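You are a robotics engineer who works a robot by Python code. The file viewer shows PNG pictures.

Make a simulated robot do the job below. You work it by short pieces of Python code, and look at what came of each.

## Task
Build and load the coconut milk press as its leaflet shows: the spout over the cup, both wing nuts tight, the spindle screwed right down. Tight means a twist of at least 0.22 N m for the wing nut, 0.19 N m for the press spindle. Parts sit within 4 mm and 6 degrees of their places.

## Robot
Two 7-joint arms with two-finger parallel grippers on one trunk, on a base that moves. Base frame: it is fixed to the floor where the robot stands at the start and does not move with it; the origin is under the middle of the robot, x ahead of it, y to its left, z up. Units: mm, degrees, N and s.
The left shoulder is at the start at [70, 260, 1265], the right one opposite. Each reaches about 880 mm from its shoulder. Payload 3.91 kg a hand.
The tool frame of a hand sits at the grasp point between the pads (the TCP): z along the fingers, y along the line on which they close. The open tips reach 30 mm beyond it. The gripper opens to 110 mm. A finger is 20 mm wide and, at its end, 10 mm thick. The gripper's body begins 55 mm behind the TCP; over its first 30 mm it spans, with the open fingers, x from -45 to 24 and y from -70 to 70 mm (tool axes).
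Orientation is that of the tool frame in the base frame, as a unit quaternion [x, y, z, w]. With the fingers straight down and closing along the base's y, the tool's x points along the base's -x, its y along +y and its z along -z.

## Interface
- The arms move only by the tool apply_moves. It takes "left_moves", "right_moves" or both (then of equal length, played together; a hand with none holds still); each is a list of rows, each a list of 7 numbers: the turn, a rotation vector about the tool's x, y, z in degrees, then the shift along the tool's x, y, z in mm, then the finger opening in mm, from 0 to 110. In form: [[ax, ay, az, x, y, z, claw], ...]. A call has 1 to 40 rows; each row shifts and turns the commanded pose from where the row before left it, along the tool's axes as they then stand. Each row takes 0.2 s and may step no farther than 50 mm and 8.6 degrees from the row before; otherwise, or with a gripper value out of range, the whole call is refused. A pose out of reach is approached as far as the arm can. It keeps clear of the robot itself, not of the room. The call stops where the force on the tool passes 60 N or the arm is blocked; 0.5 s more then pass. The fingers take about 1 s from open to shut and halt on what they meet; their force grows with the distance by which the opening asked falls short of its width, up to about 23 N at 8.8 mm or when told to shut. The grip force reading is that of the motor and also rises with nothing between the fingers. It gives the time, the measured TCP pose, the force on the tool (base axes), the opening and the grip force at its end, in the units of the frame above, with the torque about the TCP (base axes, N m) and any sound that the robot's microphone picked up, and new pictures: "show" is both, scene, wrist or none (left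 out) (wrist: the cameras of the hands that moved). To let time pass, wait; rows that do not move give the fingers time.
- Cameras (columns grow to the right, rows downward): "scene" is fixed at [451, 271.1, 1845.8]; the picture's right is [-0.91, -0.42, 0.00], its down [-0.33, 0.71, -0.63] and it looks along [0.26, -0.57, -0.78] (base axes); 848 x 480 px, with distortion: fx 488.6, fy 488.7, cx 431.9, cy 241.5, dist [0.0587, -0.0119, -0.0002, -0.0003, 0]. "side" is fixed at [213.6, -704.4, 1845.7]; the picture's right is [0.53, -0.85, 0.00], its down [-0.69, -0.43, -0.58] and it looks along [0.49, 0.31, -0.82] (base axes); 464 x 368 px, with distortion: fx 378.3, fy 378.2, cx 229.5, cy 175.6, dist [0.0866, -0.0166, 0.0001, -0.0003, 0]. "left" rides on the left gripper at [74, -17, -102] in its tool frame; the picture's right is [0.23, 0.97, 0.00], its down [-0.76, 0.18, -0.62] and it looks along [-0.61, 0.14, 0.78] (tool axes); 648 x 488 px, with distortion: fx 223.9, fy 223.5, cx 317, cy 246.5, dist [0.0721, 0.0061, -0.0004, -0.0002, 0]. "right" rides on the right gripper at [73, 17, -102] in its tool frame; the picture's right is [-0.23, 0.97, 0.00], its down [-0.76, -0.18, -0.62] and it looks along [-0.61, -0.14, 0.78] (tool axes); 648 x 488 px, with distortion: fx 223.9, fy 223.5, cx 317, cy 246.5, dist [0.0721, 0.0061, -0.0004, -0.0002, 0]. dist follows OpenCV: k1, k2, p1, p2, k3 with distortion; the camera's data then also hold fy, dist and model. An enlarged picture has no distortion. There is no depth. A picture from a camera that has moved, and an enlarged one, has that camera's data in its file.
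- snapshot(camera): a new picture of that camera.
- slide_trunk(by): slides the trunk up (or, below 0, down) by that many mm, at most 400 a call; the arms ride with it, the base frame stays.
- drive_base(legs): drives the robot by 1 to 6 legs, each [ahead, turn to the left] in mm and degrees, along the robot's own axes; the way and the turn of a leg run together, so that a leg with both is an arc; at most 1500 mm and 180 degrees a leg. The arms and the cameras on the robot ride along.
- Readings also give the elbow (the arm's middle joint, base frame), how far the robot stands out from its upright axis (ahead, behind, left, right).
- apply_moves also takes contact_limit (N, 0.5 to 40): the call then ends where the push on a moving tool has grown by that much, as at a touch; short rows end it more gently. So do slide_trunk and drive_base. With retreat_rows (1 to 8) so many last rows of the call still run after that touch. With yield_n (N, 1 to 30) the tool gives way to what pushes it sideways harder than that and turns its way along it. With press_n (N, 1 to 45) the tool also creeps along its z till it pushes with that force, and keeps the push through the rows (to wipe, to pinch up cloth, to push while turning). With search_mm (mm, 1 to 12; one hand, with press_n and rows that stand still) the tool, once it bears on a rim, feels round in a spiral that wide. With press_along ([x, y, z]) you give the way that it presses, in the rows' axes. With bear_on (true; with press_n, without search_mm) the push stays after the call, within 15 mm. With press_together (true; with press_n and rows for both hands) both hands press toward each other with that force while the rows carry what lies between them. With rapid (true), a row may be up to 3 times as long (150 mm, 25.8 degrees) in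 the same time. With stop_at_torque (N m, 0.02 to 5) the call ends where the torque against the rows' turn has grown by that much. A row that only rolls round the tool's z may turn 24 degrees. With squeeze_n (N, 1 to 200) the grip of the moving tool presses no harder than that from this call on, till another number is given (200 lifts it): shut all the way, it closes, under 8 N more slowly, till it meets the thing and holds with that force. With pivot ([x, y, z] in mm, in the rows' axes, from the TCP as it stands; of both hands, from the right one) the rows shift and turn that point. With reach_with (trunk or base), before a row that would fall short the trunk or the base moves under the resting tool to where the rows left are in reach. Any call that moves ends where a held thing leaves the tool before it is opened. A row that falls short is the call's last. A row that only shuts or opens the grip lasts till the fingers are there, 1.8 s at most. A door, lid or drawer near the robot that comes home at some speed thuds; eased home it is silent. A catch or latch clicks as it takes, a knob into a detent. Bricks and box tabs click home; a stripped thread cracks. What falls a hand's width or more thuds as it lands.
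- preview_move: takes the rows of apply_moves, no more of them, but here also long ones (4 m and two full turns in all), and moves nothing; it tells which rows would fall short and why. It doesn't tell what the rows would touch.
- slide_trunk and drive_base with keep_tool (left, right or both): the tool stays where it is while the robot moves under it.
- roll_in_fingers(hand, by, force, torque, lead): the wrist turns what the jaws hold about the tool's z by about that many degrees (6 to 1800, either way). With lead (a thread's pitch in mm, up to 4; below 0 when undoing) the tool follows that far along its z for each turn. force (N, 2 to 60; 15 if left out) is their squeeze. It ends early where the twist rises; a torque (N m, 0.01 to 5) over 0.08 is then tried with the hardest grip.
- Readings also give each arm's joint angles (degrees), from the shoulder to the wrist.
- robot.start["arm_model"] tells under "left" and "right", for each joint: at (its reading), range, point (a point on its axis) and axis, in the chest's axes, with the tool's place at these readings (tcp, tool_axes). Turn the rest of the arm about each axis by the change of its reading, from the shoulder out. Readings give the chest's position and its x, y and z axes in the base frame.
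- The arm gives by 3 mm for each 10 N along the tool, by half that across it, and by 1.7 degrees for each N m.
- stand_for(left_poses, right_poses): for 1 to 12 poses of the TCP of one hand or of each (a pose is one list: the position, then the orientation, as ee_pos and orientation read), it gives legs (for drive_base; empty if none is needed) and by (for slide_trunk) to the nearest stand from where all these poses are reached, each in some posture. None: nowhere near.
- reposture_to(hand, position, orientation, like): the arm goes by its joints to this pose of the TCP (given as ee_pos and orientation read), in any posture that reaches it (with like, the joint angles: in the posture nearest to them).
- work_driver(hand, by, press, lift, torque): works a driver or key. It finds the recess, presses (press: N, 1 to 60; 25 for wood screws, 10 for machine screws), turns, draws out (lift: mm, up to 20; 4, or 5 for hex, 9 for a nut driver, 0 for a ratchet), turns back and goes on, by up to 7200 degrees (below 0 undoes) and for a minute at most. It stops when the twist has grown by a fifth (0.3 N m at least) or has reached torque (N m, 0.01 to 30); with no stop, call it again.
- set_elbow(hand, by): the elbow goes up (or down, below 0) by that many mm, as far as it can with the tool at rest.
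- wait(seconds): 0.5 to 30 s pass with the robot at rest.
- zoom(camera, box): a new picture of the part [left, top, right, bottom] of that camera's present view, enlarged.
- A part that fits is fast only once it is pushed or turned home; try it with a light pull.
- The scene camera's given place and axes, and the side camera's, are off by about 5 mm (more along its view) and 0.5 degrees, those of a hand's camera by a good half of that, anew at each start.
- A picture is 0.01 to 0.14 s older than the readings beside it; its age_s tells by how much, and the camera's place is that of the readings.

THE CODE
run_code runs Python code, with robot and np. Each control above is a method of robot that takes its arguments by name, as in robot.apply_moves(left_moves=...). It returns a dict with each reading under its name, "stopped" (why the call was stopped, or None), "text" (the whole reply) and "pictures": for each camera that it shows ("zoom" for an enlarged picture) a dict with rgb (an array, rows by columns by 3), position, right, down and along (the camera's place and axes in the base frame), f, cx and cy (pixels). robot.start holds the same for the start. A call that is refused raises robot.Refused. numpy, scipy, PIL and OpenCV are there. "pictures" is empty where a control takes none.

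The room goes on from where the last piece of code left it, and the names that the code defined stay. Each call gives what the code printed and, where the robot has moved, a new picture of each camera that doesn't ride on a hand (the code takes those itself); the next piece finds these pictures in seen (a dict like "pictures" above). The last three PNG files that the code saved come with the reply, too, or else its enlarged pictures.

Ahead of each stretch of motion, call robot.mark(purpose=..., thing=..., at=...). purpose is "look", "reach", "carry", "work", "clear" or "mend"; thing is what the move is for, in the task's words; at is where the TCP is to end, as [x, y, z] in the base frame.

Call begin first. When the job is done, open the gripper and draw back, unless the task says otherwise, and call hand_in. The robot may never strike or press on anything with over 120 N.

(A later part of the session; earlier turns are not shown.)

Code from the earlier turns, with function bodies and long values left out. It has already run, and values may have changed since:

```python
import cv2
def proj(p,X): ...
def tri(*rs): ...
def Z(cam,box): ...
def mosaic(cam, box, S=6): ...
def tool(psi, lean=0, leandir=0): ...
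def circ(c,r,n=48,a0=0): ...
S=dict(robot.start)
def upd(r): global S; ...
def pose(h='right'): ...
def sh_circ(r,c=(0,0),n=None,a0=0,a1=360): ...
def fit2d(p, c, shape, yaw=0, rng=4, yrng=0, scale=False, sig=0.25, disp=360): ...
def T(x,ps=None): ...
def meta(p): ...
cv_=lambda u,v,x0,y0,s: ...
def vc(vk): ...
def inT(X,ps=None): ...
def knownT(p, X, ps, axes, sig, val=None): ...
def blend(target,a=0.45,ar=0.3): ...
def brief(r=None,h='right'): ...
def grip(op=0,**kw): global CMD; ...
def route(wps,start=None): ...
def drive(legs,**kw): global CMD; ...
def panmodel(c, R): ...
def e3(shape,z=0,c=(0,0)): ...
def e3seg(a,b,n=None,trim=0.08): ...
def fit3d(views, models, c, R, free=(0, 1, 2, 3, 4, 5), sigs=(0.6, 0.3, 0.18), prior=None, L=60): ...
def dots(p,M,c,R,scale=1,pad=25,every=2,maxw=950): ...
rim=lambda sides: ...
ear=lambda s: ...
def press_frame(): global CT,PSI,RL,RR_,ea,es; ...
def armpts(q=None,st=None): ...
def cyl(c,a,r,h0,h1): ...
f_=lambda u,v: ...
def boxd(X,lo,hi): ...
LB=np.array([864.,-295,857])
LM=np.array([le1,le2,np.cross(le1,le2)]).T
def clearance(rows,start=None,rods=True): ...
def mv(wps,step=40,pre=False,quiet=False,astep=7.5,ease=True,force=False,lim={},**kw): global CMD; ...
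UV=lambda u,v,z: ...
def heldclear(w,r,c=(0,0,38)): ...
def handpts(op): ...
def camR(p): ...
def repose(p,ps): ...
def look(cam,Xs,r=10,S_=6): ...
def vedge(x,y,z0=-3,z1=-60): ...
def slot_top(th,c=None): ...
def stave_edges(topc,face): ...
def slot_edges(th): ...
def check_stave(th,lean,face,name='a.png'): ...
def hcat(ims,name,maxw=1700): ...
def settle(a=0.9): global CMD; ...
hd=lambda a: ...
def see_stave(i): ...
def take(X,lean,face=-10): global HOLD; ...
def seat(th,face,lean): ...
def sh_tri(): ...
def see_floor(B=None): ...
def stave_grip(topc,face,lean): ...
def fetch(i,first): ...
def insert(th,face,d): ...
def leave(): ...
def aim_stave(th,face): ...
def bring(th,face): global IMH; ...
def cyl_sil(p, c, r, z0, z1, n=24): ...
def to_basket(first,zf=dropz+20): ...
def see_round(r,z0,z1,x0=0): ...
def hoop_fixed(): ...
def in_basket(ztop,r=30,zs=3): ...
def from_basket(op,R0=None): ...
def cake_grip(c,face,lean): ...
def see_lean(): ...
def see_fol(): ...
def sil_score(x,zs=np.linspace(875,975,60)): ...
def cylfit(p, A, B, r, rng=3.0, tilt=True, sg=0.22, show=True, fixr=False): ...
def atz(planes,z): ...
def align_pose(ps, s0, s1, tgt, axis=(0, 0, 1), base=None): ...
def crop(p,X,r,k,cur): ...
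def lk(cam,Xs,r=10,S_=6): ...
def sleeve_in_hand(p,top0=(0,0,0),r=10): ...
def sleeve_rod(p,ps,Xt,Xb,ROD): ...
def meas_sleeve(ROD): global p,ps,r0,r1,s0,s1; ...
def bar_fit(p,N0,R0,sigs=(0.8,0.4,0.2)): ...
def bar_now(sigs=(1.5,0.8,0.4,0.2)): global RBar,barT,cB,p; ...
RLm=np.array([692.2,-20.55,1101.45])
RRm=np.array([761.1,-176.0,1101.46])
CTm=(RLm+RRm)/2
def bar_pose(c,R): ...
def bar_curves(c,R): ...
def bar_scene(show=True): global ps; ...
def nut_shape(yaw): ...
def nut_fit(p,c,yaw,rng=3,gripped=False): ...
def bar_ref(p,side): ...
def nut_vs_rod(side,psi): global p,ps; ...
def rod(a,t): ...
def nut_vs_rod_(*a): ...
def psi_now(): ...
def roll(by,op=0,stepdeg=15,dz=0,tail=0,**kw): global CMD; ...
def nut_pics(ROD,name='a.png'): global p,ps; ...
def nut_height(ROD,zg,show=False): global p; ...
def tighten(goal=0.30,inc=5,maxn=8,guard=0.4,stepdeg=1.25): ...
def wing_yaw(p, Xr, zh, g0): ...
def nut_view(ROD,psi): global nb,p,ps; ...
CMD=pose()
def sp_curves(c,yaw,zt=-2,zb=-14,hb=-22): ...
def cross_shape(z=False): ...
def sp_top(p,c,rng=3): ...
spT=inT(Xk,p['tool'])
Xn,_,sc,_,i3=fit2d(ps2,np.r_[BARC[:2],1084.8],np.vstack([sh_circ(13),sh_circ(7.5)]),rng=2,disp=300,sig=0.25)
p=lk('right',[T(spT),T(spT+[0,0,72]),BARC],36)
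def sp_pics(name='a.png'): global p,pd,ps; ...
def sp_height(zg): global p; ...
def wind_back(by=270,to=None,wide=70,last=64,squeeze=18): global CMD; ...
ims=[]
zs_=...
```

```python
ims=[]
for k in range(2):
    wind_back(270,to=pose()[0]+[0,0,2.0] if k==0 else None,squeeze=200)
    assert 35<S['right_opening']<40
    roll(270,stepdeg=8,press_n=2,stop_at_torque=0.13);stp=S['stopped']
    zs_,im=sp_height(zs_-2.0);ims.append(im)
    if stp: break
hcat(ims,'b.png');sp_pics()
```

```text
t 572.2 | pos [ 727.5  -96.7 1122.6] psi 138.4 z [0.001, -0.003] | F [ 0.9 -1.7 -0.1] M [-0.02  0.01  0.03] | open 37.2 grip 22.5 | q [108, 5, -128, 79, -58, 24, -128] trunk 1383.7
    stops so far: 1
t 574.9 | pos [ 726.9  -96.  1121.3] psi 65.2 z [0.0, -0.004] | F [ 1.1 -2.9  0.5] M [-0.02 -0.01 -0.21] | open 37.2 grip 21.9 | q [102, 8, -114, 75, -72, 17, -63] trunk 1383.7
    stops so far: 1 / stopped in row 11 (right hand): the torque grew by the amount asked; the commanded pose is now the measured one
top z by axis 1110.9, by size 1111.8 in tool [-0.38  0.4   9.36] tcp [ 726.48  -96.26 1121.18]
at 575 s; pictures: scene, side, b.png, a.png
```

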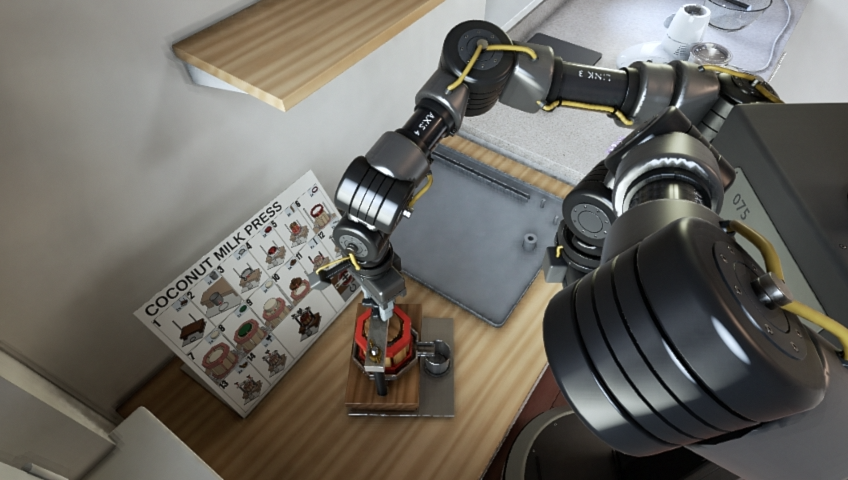

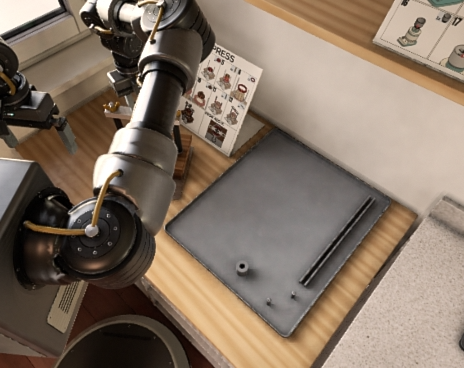

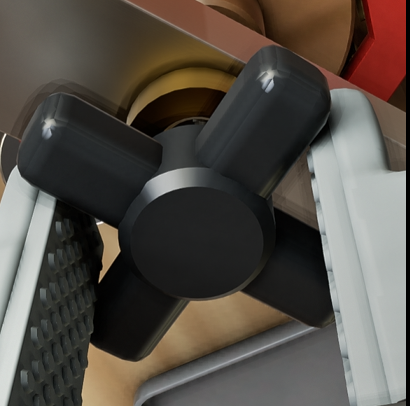

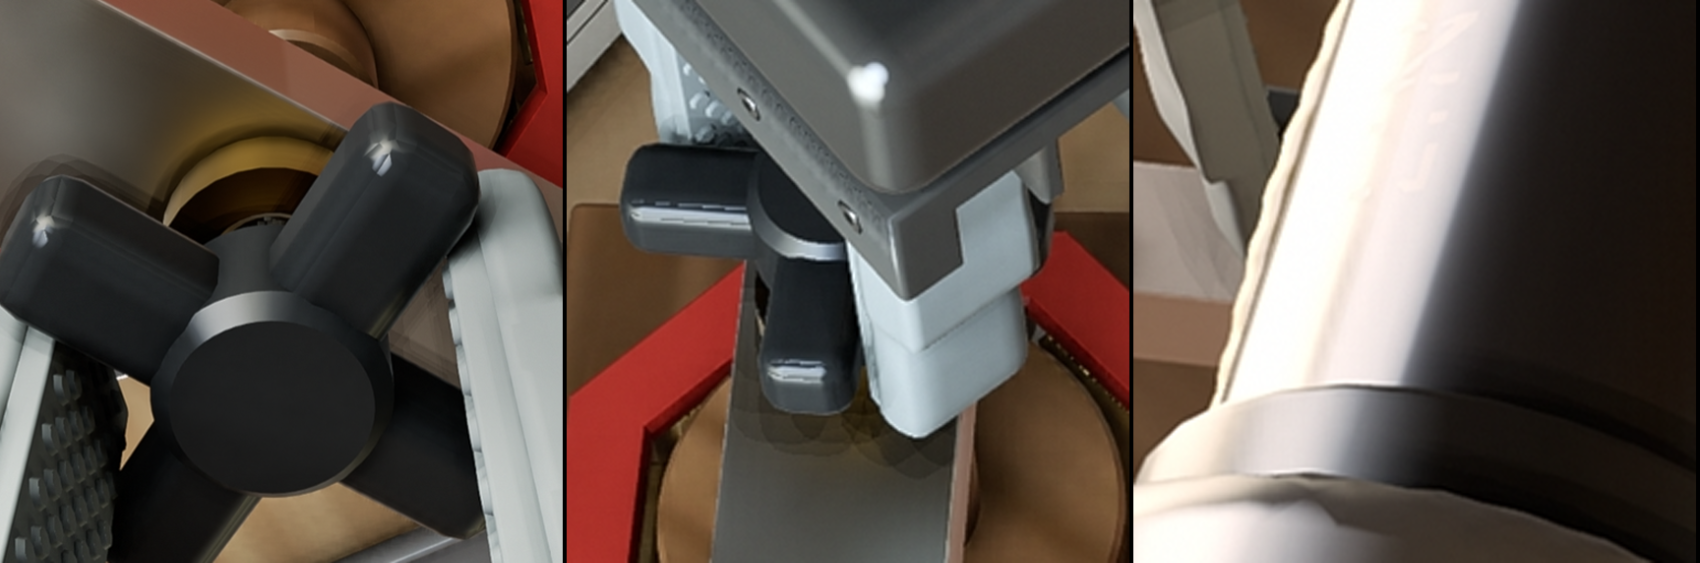

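```python
roll(6,stepdeg=1.2,tail=1,stop_at_torque=0.66)
for k in range(6):
    m0=S['right_moment'][2]
    if S['stopped'] or m0>=0.30: break
    roll(3.5,stepdeg=1.0,tail=1,stop_at_torque=max(0.15,0.46-m0))
zs_,im=sp_height(zs_);sp_pics()
```

```text
t 576.1 | pos [ 727.   -96.1 1121.2] psi 60.2 z [0.002, -0.003] | F [-1.   0.7  0.5] M [-0.01 -0.03  0.23] | open 37.2 grip 21.9 | q [103, 8, -116, 76, -69, 18, -56] trunk 1381.0
    stops so far: 1
t 577.2 | pos [ 727.   -96.  1121.2] psi 56.8 z [0.0, -0.004] | F [ 0.5 -2.3  0.8] M [-0.01 -0.01  0.31] | open 37.2 grip 21.8 | q [103, 8, -116, 76, -70, 18, -53] trunk 1381.0
    stops so far: 1
top z by axis 1112.2, by size 1112.1 in tool [-0.39  0.4   9.36] tcp [ 726.27  -96.71 1121.49]
at 577 s; pictures: scene, side, a.png
```

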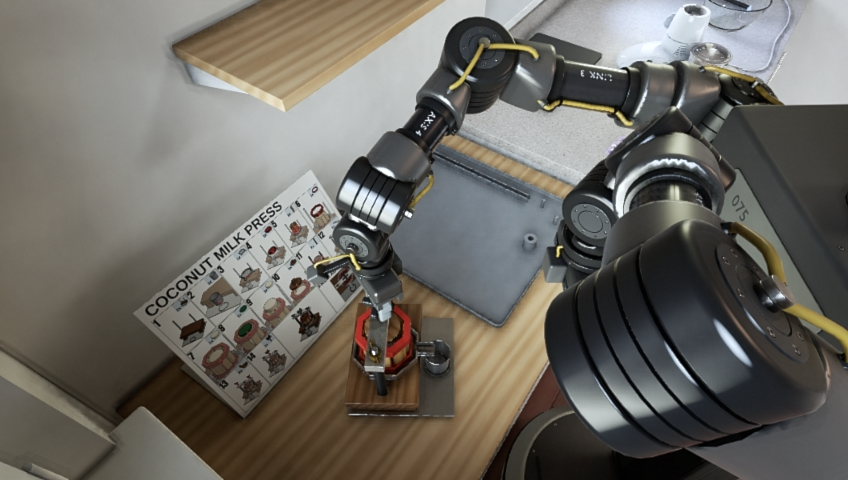

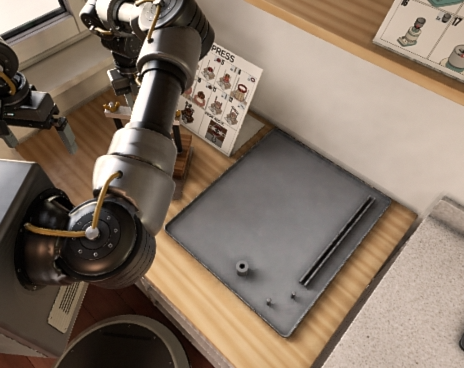

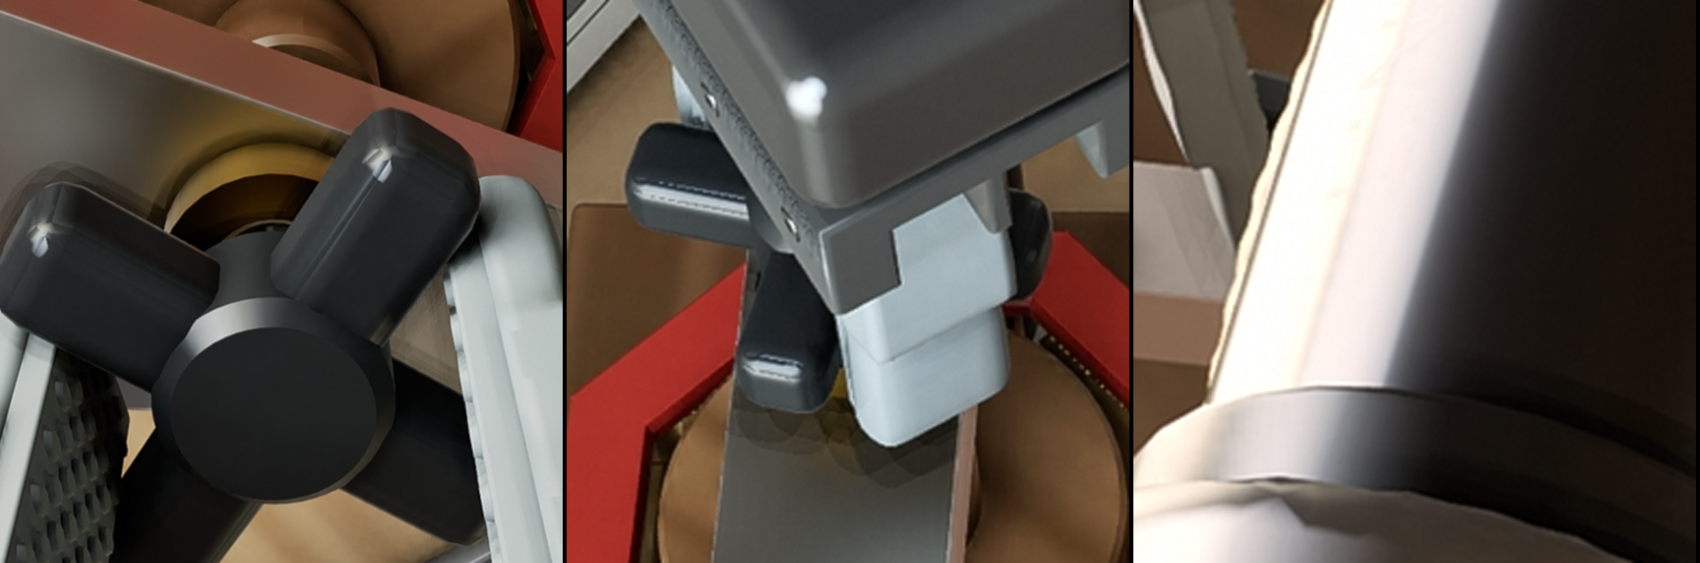

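```python
robot.mark(purpose='clear',thing='press spindle',at=[665.0,-480.0,1160.0])
grip(66)
CMD=pose();p0,R0=CMD
w=[(p0+[0,0,48],R0,66,25),(np.r_[700,-190,1190],tool(42),110),(np.r_[665,-480,1160],tool(5),110)]
mv(w,step=42)
pd=lk('side',[CTm,CTm-[0,0,240],RLm,RRm,np.r_[CTm[:2]+hd(204)[:2]*140,870]],45);ps=lk('scene',[CTm,CTm-[0,0,240],RLm,RRm,RLm-[0,0,240],np.r_[CTm[:2]+hd(204)[:2]*140,870]],45)
hcat([cv2.resize(pd['rgb'],None,fx=1.7,fy=1.7,interpolation=cv2.INTER_CUBIC)],'a.png');hcat([ps['rgb']],'b.png')
hcat([crop(pd,np.r_[CTm[:2],1065],150,4.5,[])],'c.png')
```

```text
t 578.2 | pos [ 726.8  -95.4 1121.9] psi 56.3 z [0.0, -0.004] | F [-0.5 -1.1 -0.3] M [ 0.02  0.   -0.04] | open 66.0 grip 0.1 | q [103, 8, -116, 76, -70, 18, -53] trunk 1381.0
    right_mean force: [0.15, -1.05, 0.01] / stops so far: 1
   near {'rods': (40, 3)}
t 581.2 | pos [ 663.9 -481.3 1159.5] psi 5.0 z [0.002, 0.004] | F [-0.3 -0.2  0.9] M [0.04 0.   0.01] | open 109.4 grip 0.2 | q [123, 69, -123, 129, -81, 8, -12] trunk 1384.3
    stops so far: 1
    err [-1.1 -1.3 -0.5] rot [ 0.23 -0.1   0.04]
at 581 s; pictures: scene, side, a.png, b.png, c.png
```

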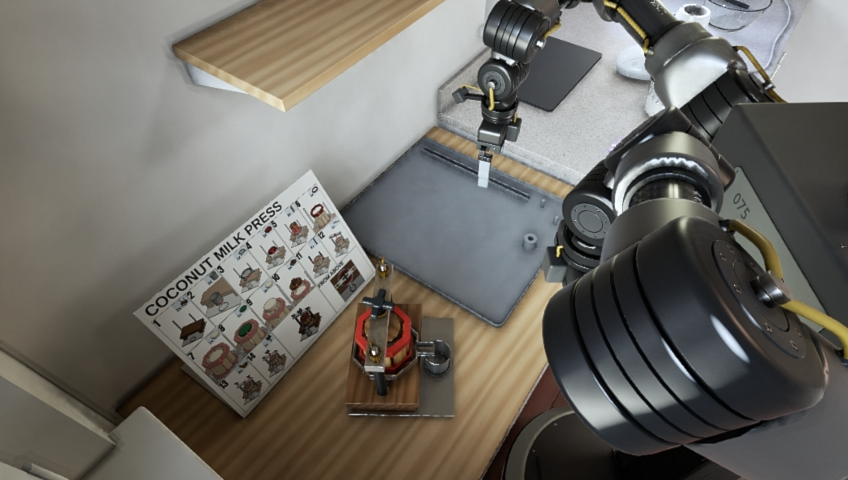

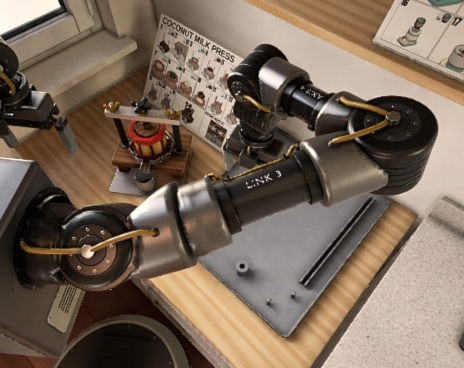

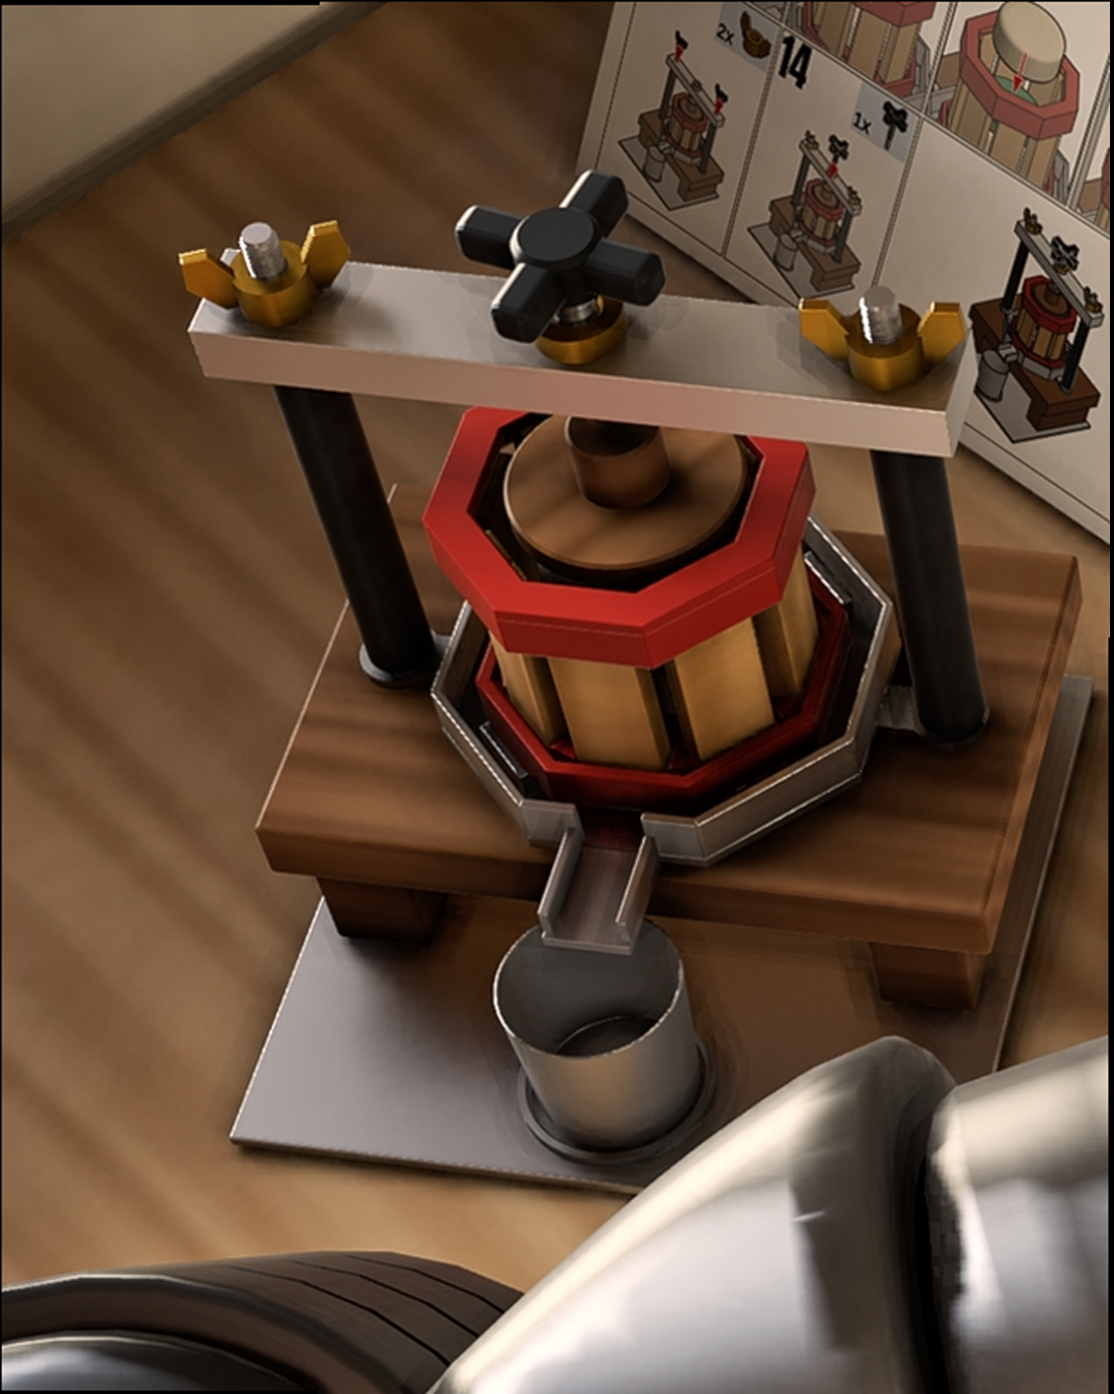

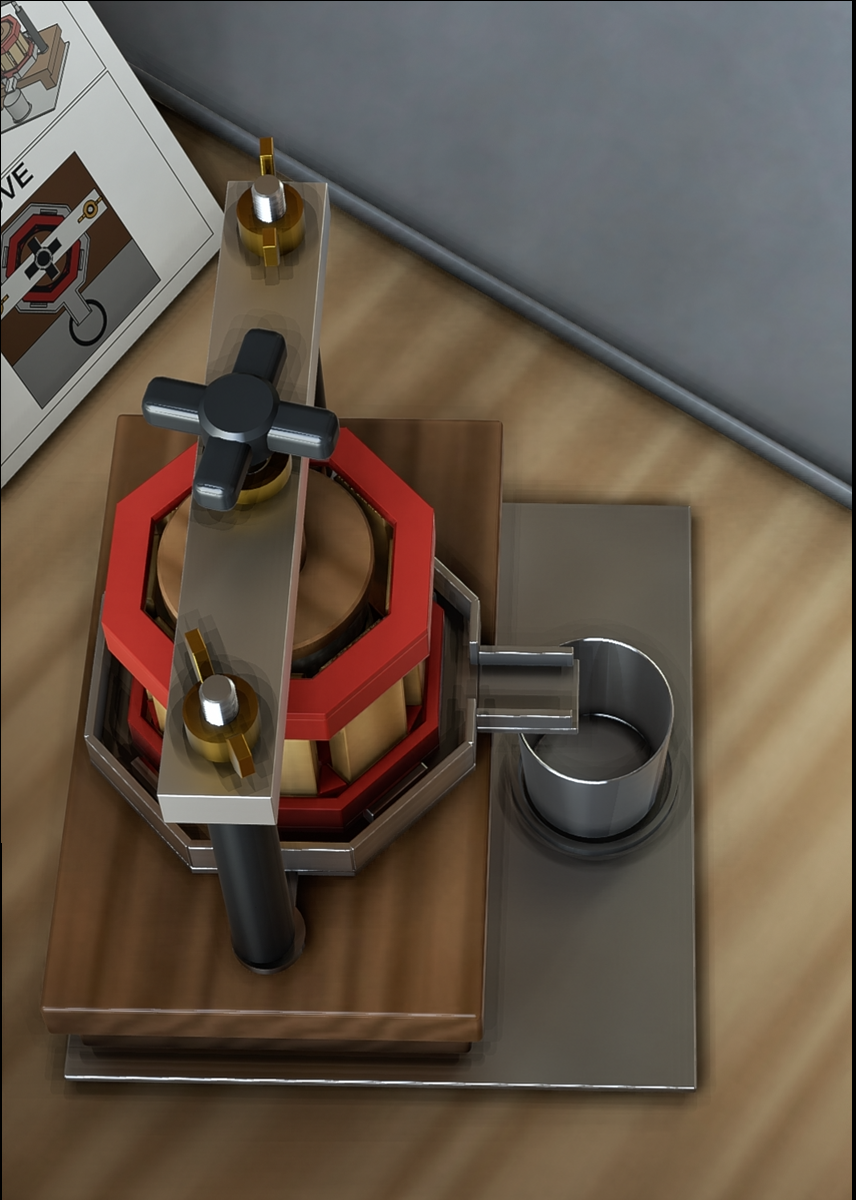

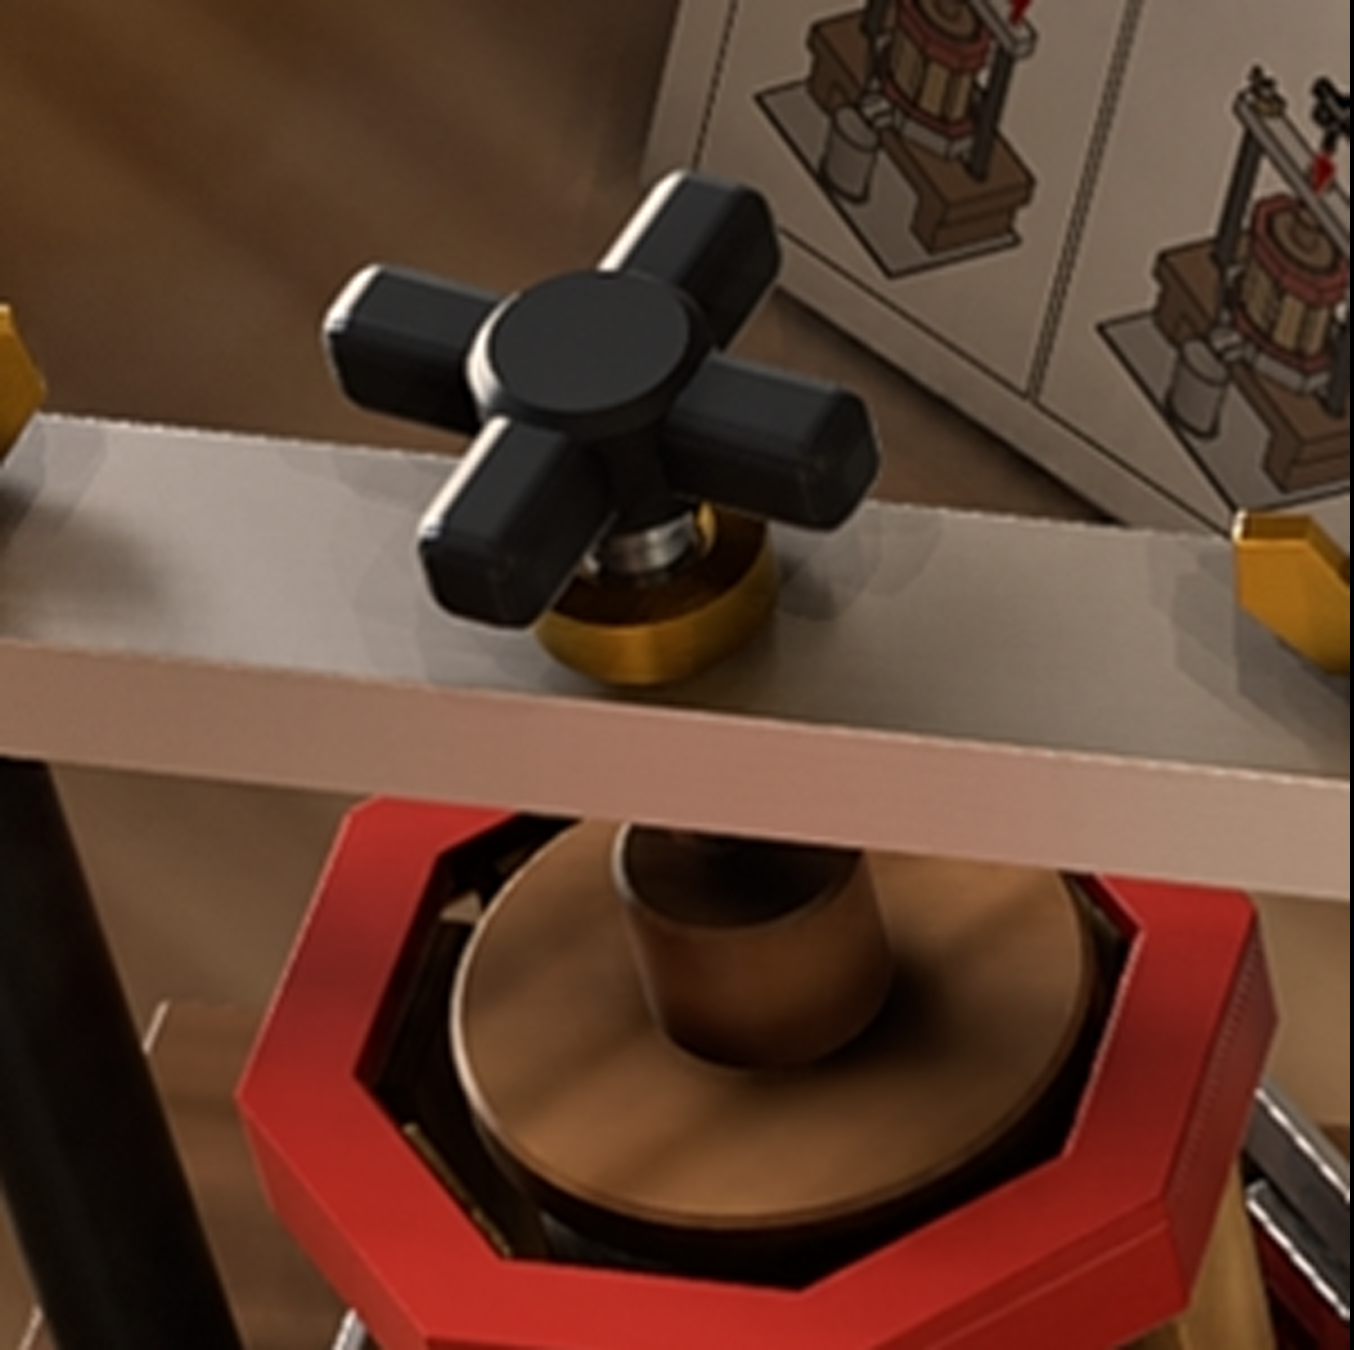

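```python
ims=[];res={}
for nm,c,shp in (('rodL',RLm,sh_circ(4,n=40)),('rodR',RRm,sh_circ(4,n=40)),('spindle',np.r_[CTm[:2],1111.5],sh_circ(10,n=60))):
    rs=[]
    for q_ in (ps,pd):
        X,_,sc,s_,im=fit2d(q_,c,shp,rng=3,disp=240,sig=0.3);ims.append(im);rs.append((q_['position'],(X-q_['position'])/np.linalg.norm(X-q_['position'])))
    res[nm]=tri(*rs);print(nm,res[nm][0],res[nm][0]-c,np.round(res[nm][1],2))
Xk_,_,sc,_,im=fit2d(pd,np.r_[CTm[:2],1040],sh_circ(13,a0=130,a1=320,n=50),rng=3,disp=240,sig=0.3,scale=True);print('knob',Xk_-np.r_[CTm[:2],1040],sc*13);ims.append(im)
hcat(ims,'b.png')
c=np.r_[res['spindle'][0][:2],1040]
g=dict(pd);g['rgb']=np.clip(255*(np.asarray(pd['rgb'])/255.)**0.5*1.35,0,255).astype(np.uint8)
a=crop(g,c,50,7,[]);b=crop(g,c,50,7,[circ(c,4.7),circ(np.r_[c[:2],res['spindle'][0][2]-69.6],4.7)])
z=Z('scene',[292,300,327,345]);hcat([a,b,np.asarray(cv2.resize(mosaic('scene',[290,298,330,348],6)['rgb'][:330,:280],None,fx=2.1,fy=2.1,interpolation=cv2.INTER_CUBIC))],'a.png')
```

```text
rodL [ 692.07  -20.78 1101.74] [-0.13 -0.23  0.29] [0.04 0.04]
rodR [ 761.16 -176.13 1101.52] [ 0.06 -0.13  0.06] [0.11 0.11]
spindle [ 726.73  -97.62 1112.32] [0.08 0.66 0.82] [0.15 0.15]
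knob [ 1.82 -0.92  0.  ] 12.812223155528988
at 581 s; pictures: b.png, a.png
```

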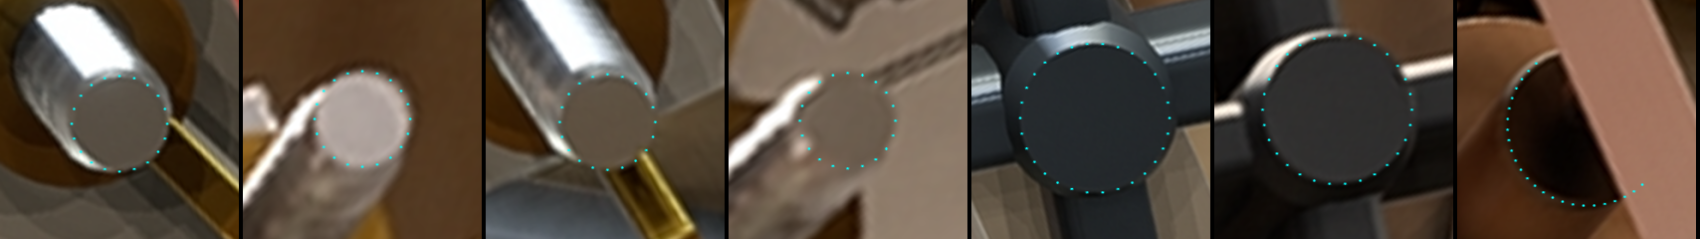

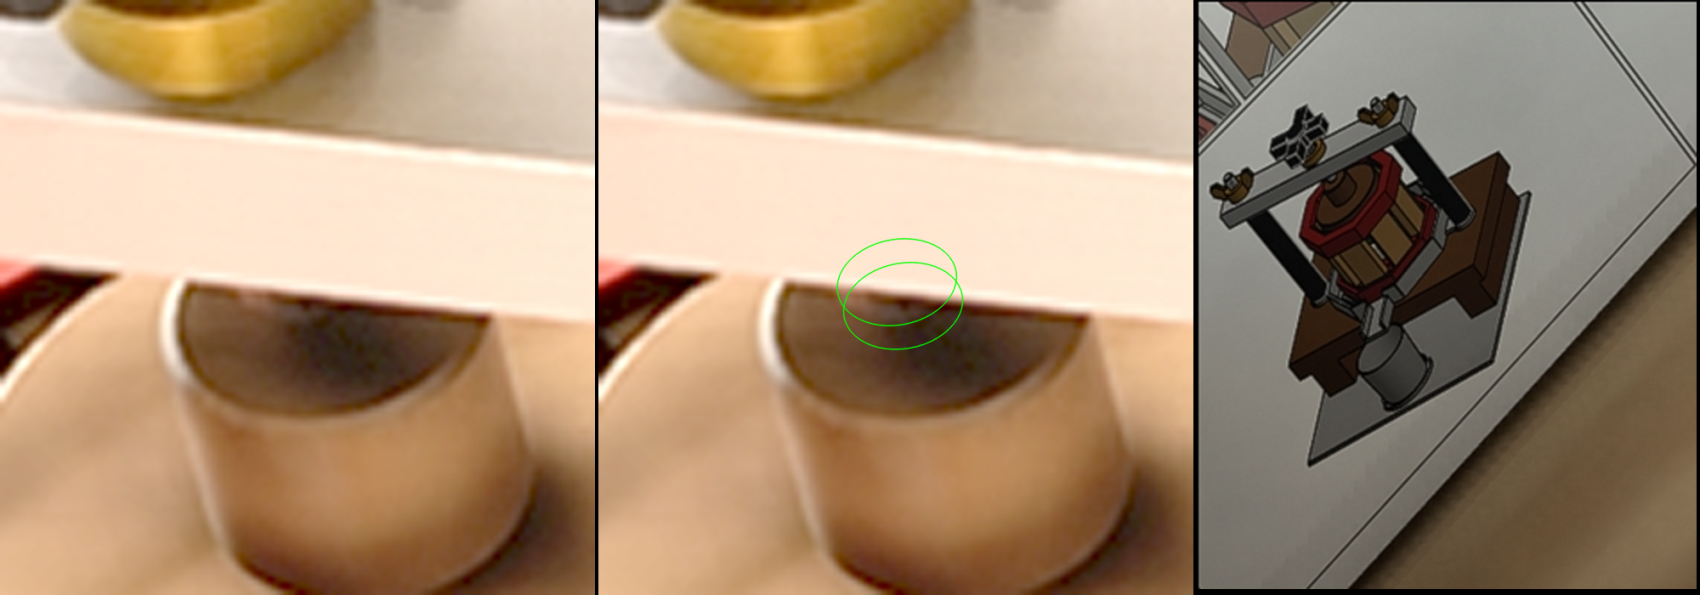

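```python
def leaf_rect(p,u0,u1,v0,v1,ppm):
    us=np.arange(u0,u1,1/ppm);vs=np.arange(v1,v0,-1/ppm)
    X=LB+us[None,:,None]*LM[:,0]+vs[:,None,None]*LM[:,1];uv=proj(p,X).astype(np.float32)
    return cv2.remap(np.asarray(p['rgb']).astype(np.uint8),uv[...,0],uv[...,1],cv2.INTER_CUBIC)[:,::-1]
corn=np.array([[u,v,0] for u in (80,230) for v in (0,130)])@LM.T+LB
acc=[]
for k in range(3):
    q_=lk('scene',corn,3);acc.append(leaf_rect(q_,90,220,5,125,9).astype(np.float32))
LF=np.mean(acc,0);LF=np.clip(255*(LF/255)**0.65*1.2,0,255).astype(np.uint8)
hcat([LF],'a.png')
pl=lk('left',[np.r_[CTm[:2],1060]],60)
g=dict(pl);g['rgb']=np.clip(255*(np.asarray(pl['rgb'])/255.)**0.7*1.1,0,255).astype(np.uint8)
hcat([crop(g,np.r_[CTm[:2],1065],130,4.5,[])],'b.png')
```

```text
at 581 s; pictures: a.png, b.png
```

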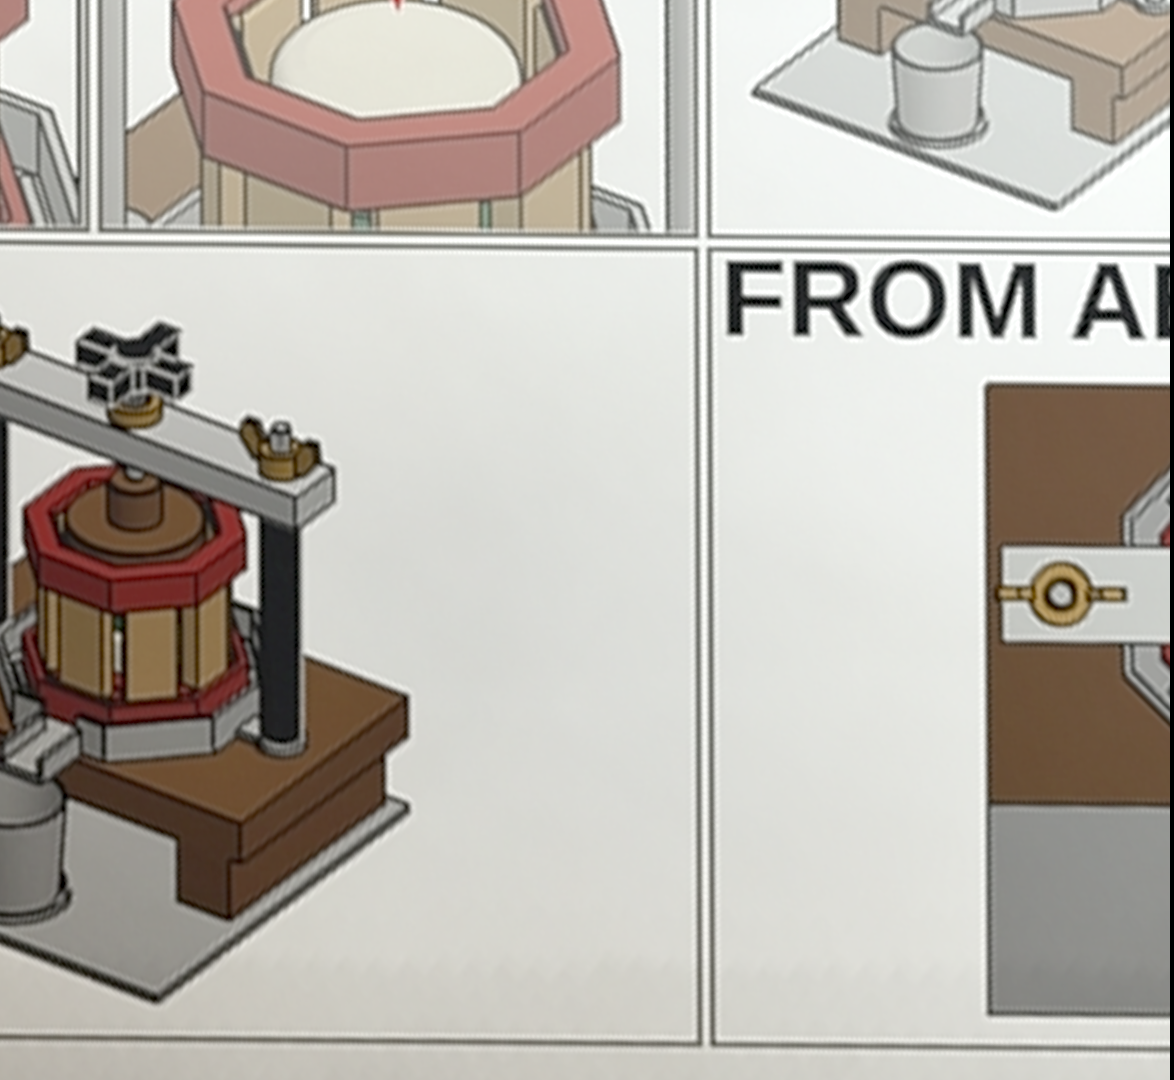

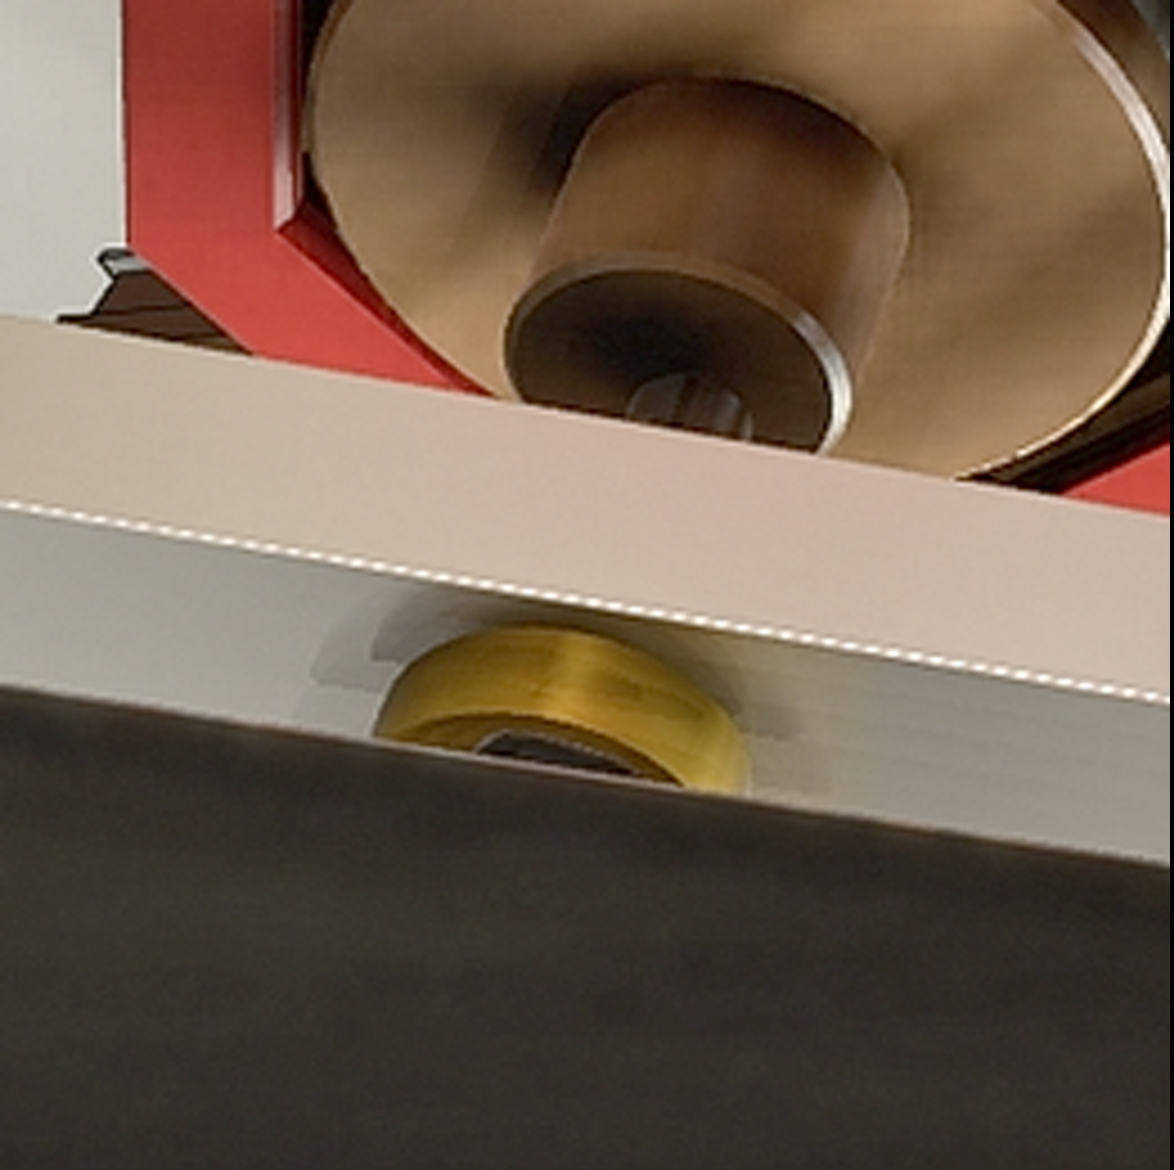

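Request:
hand_in()

```text
Handed in.
```

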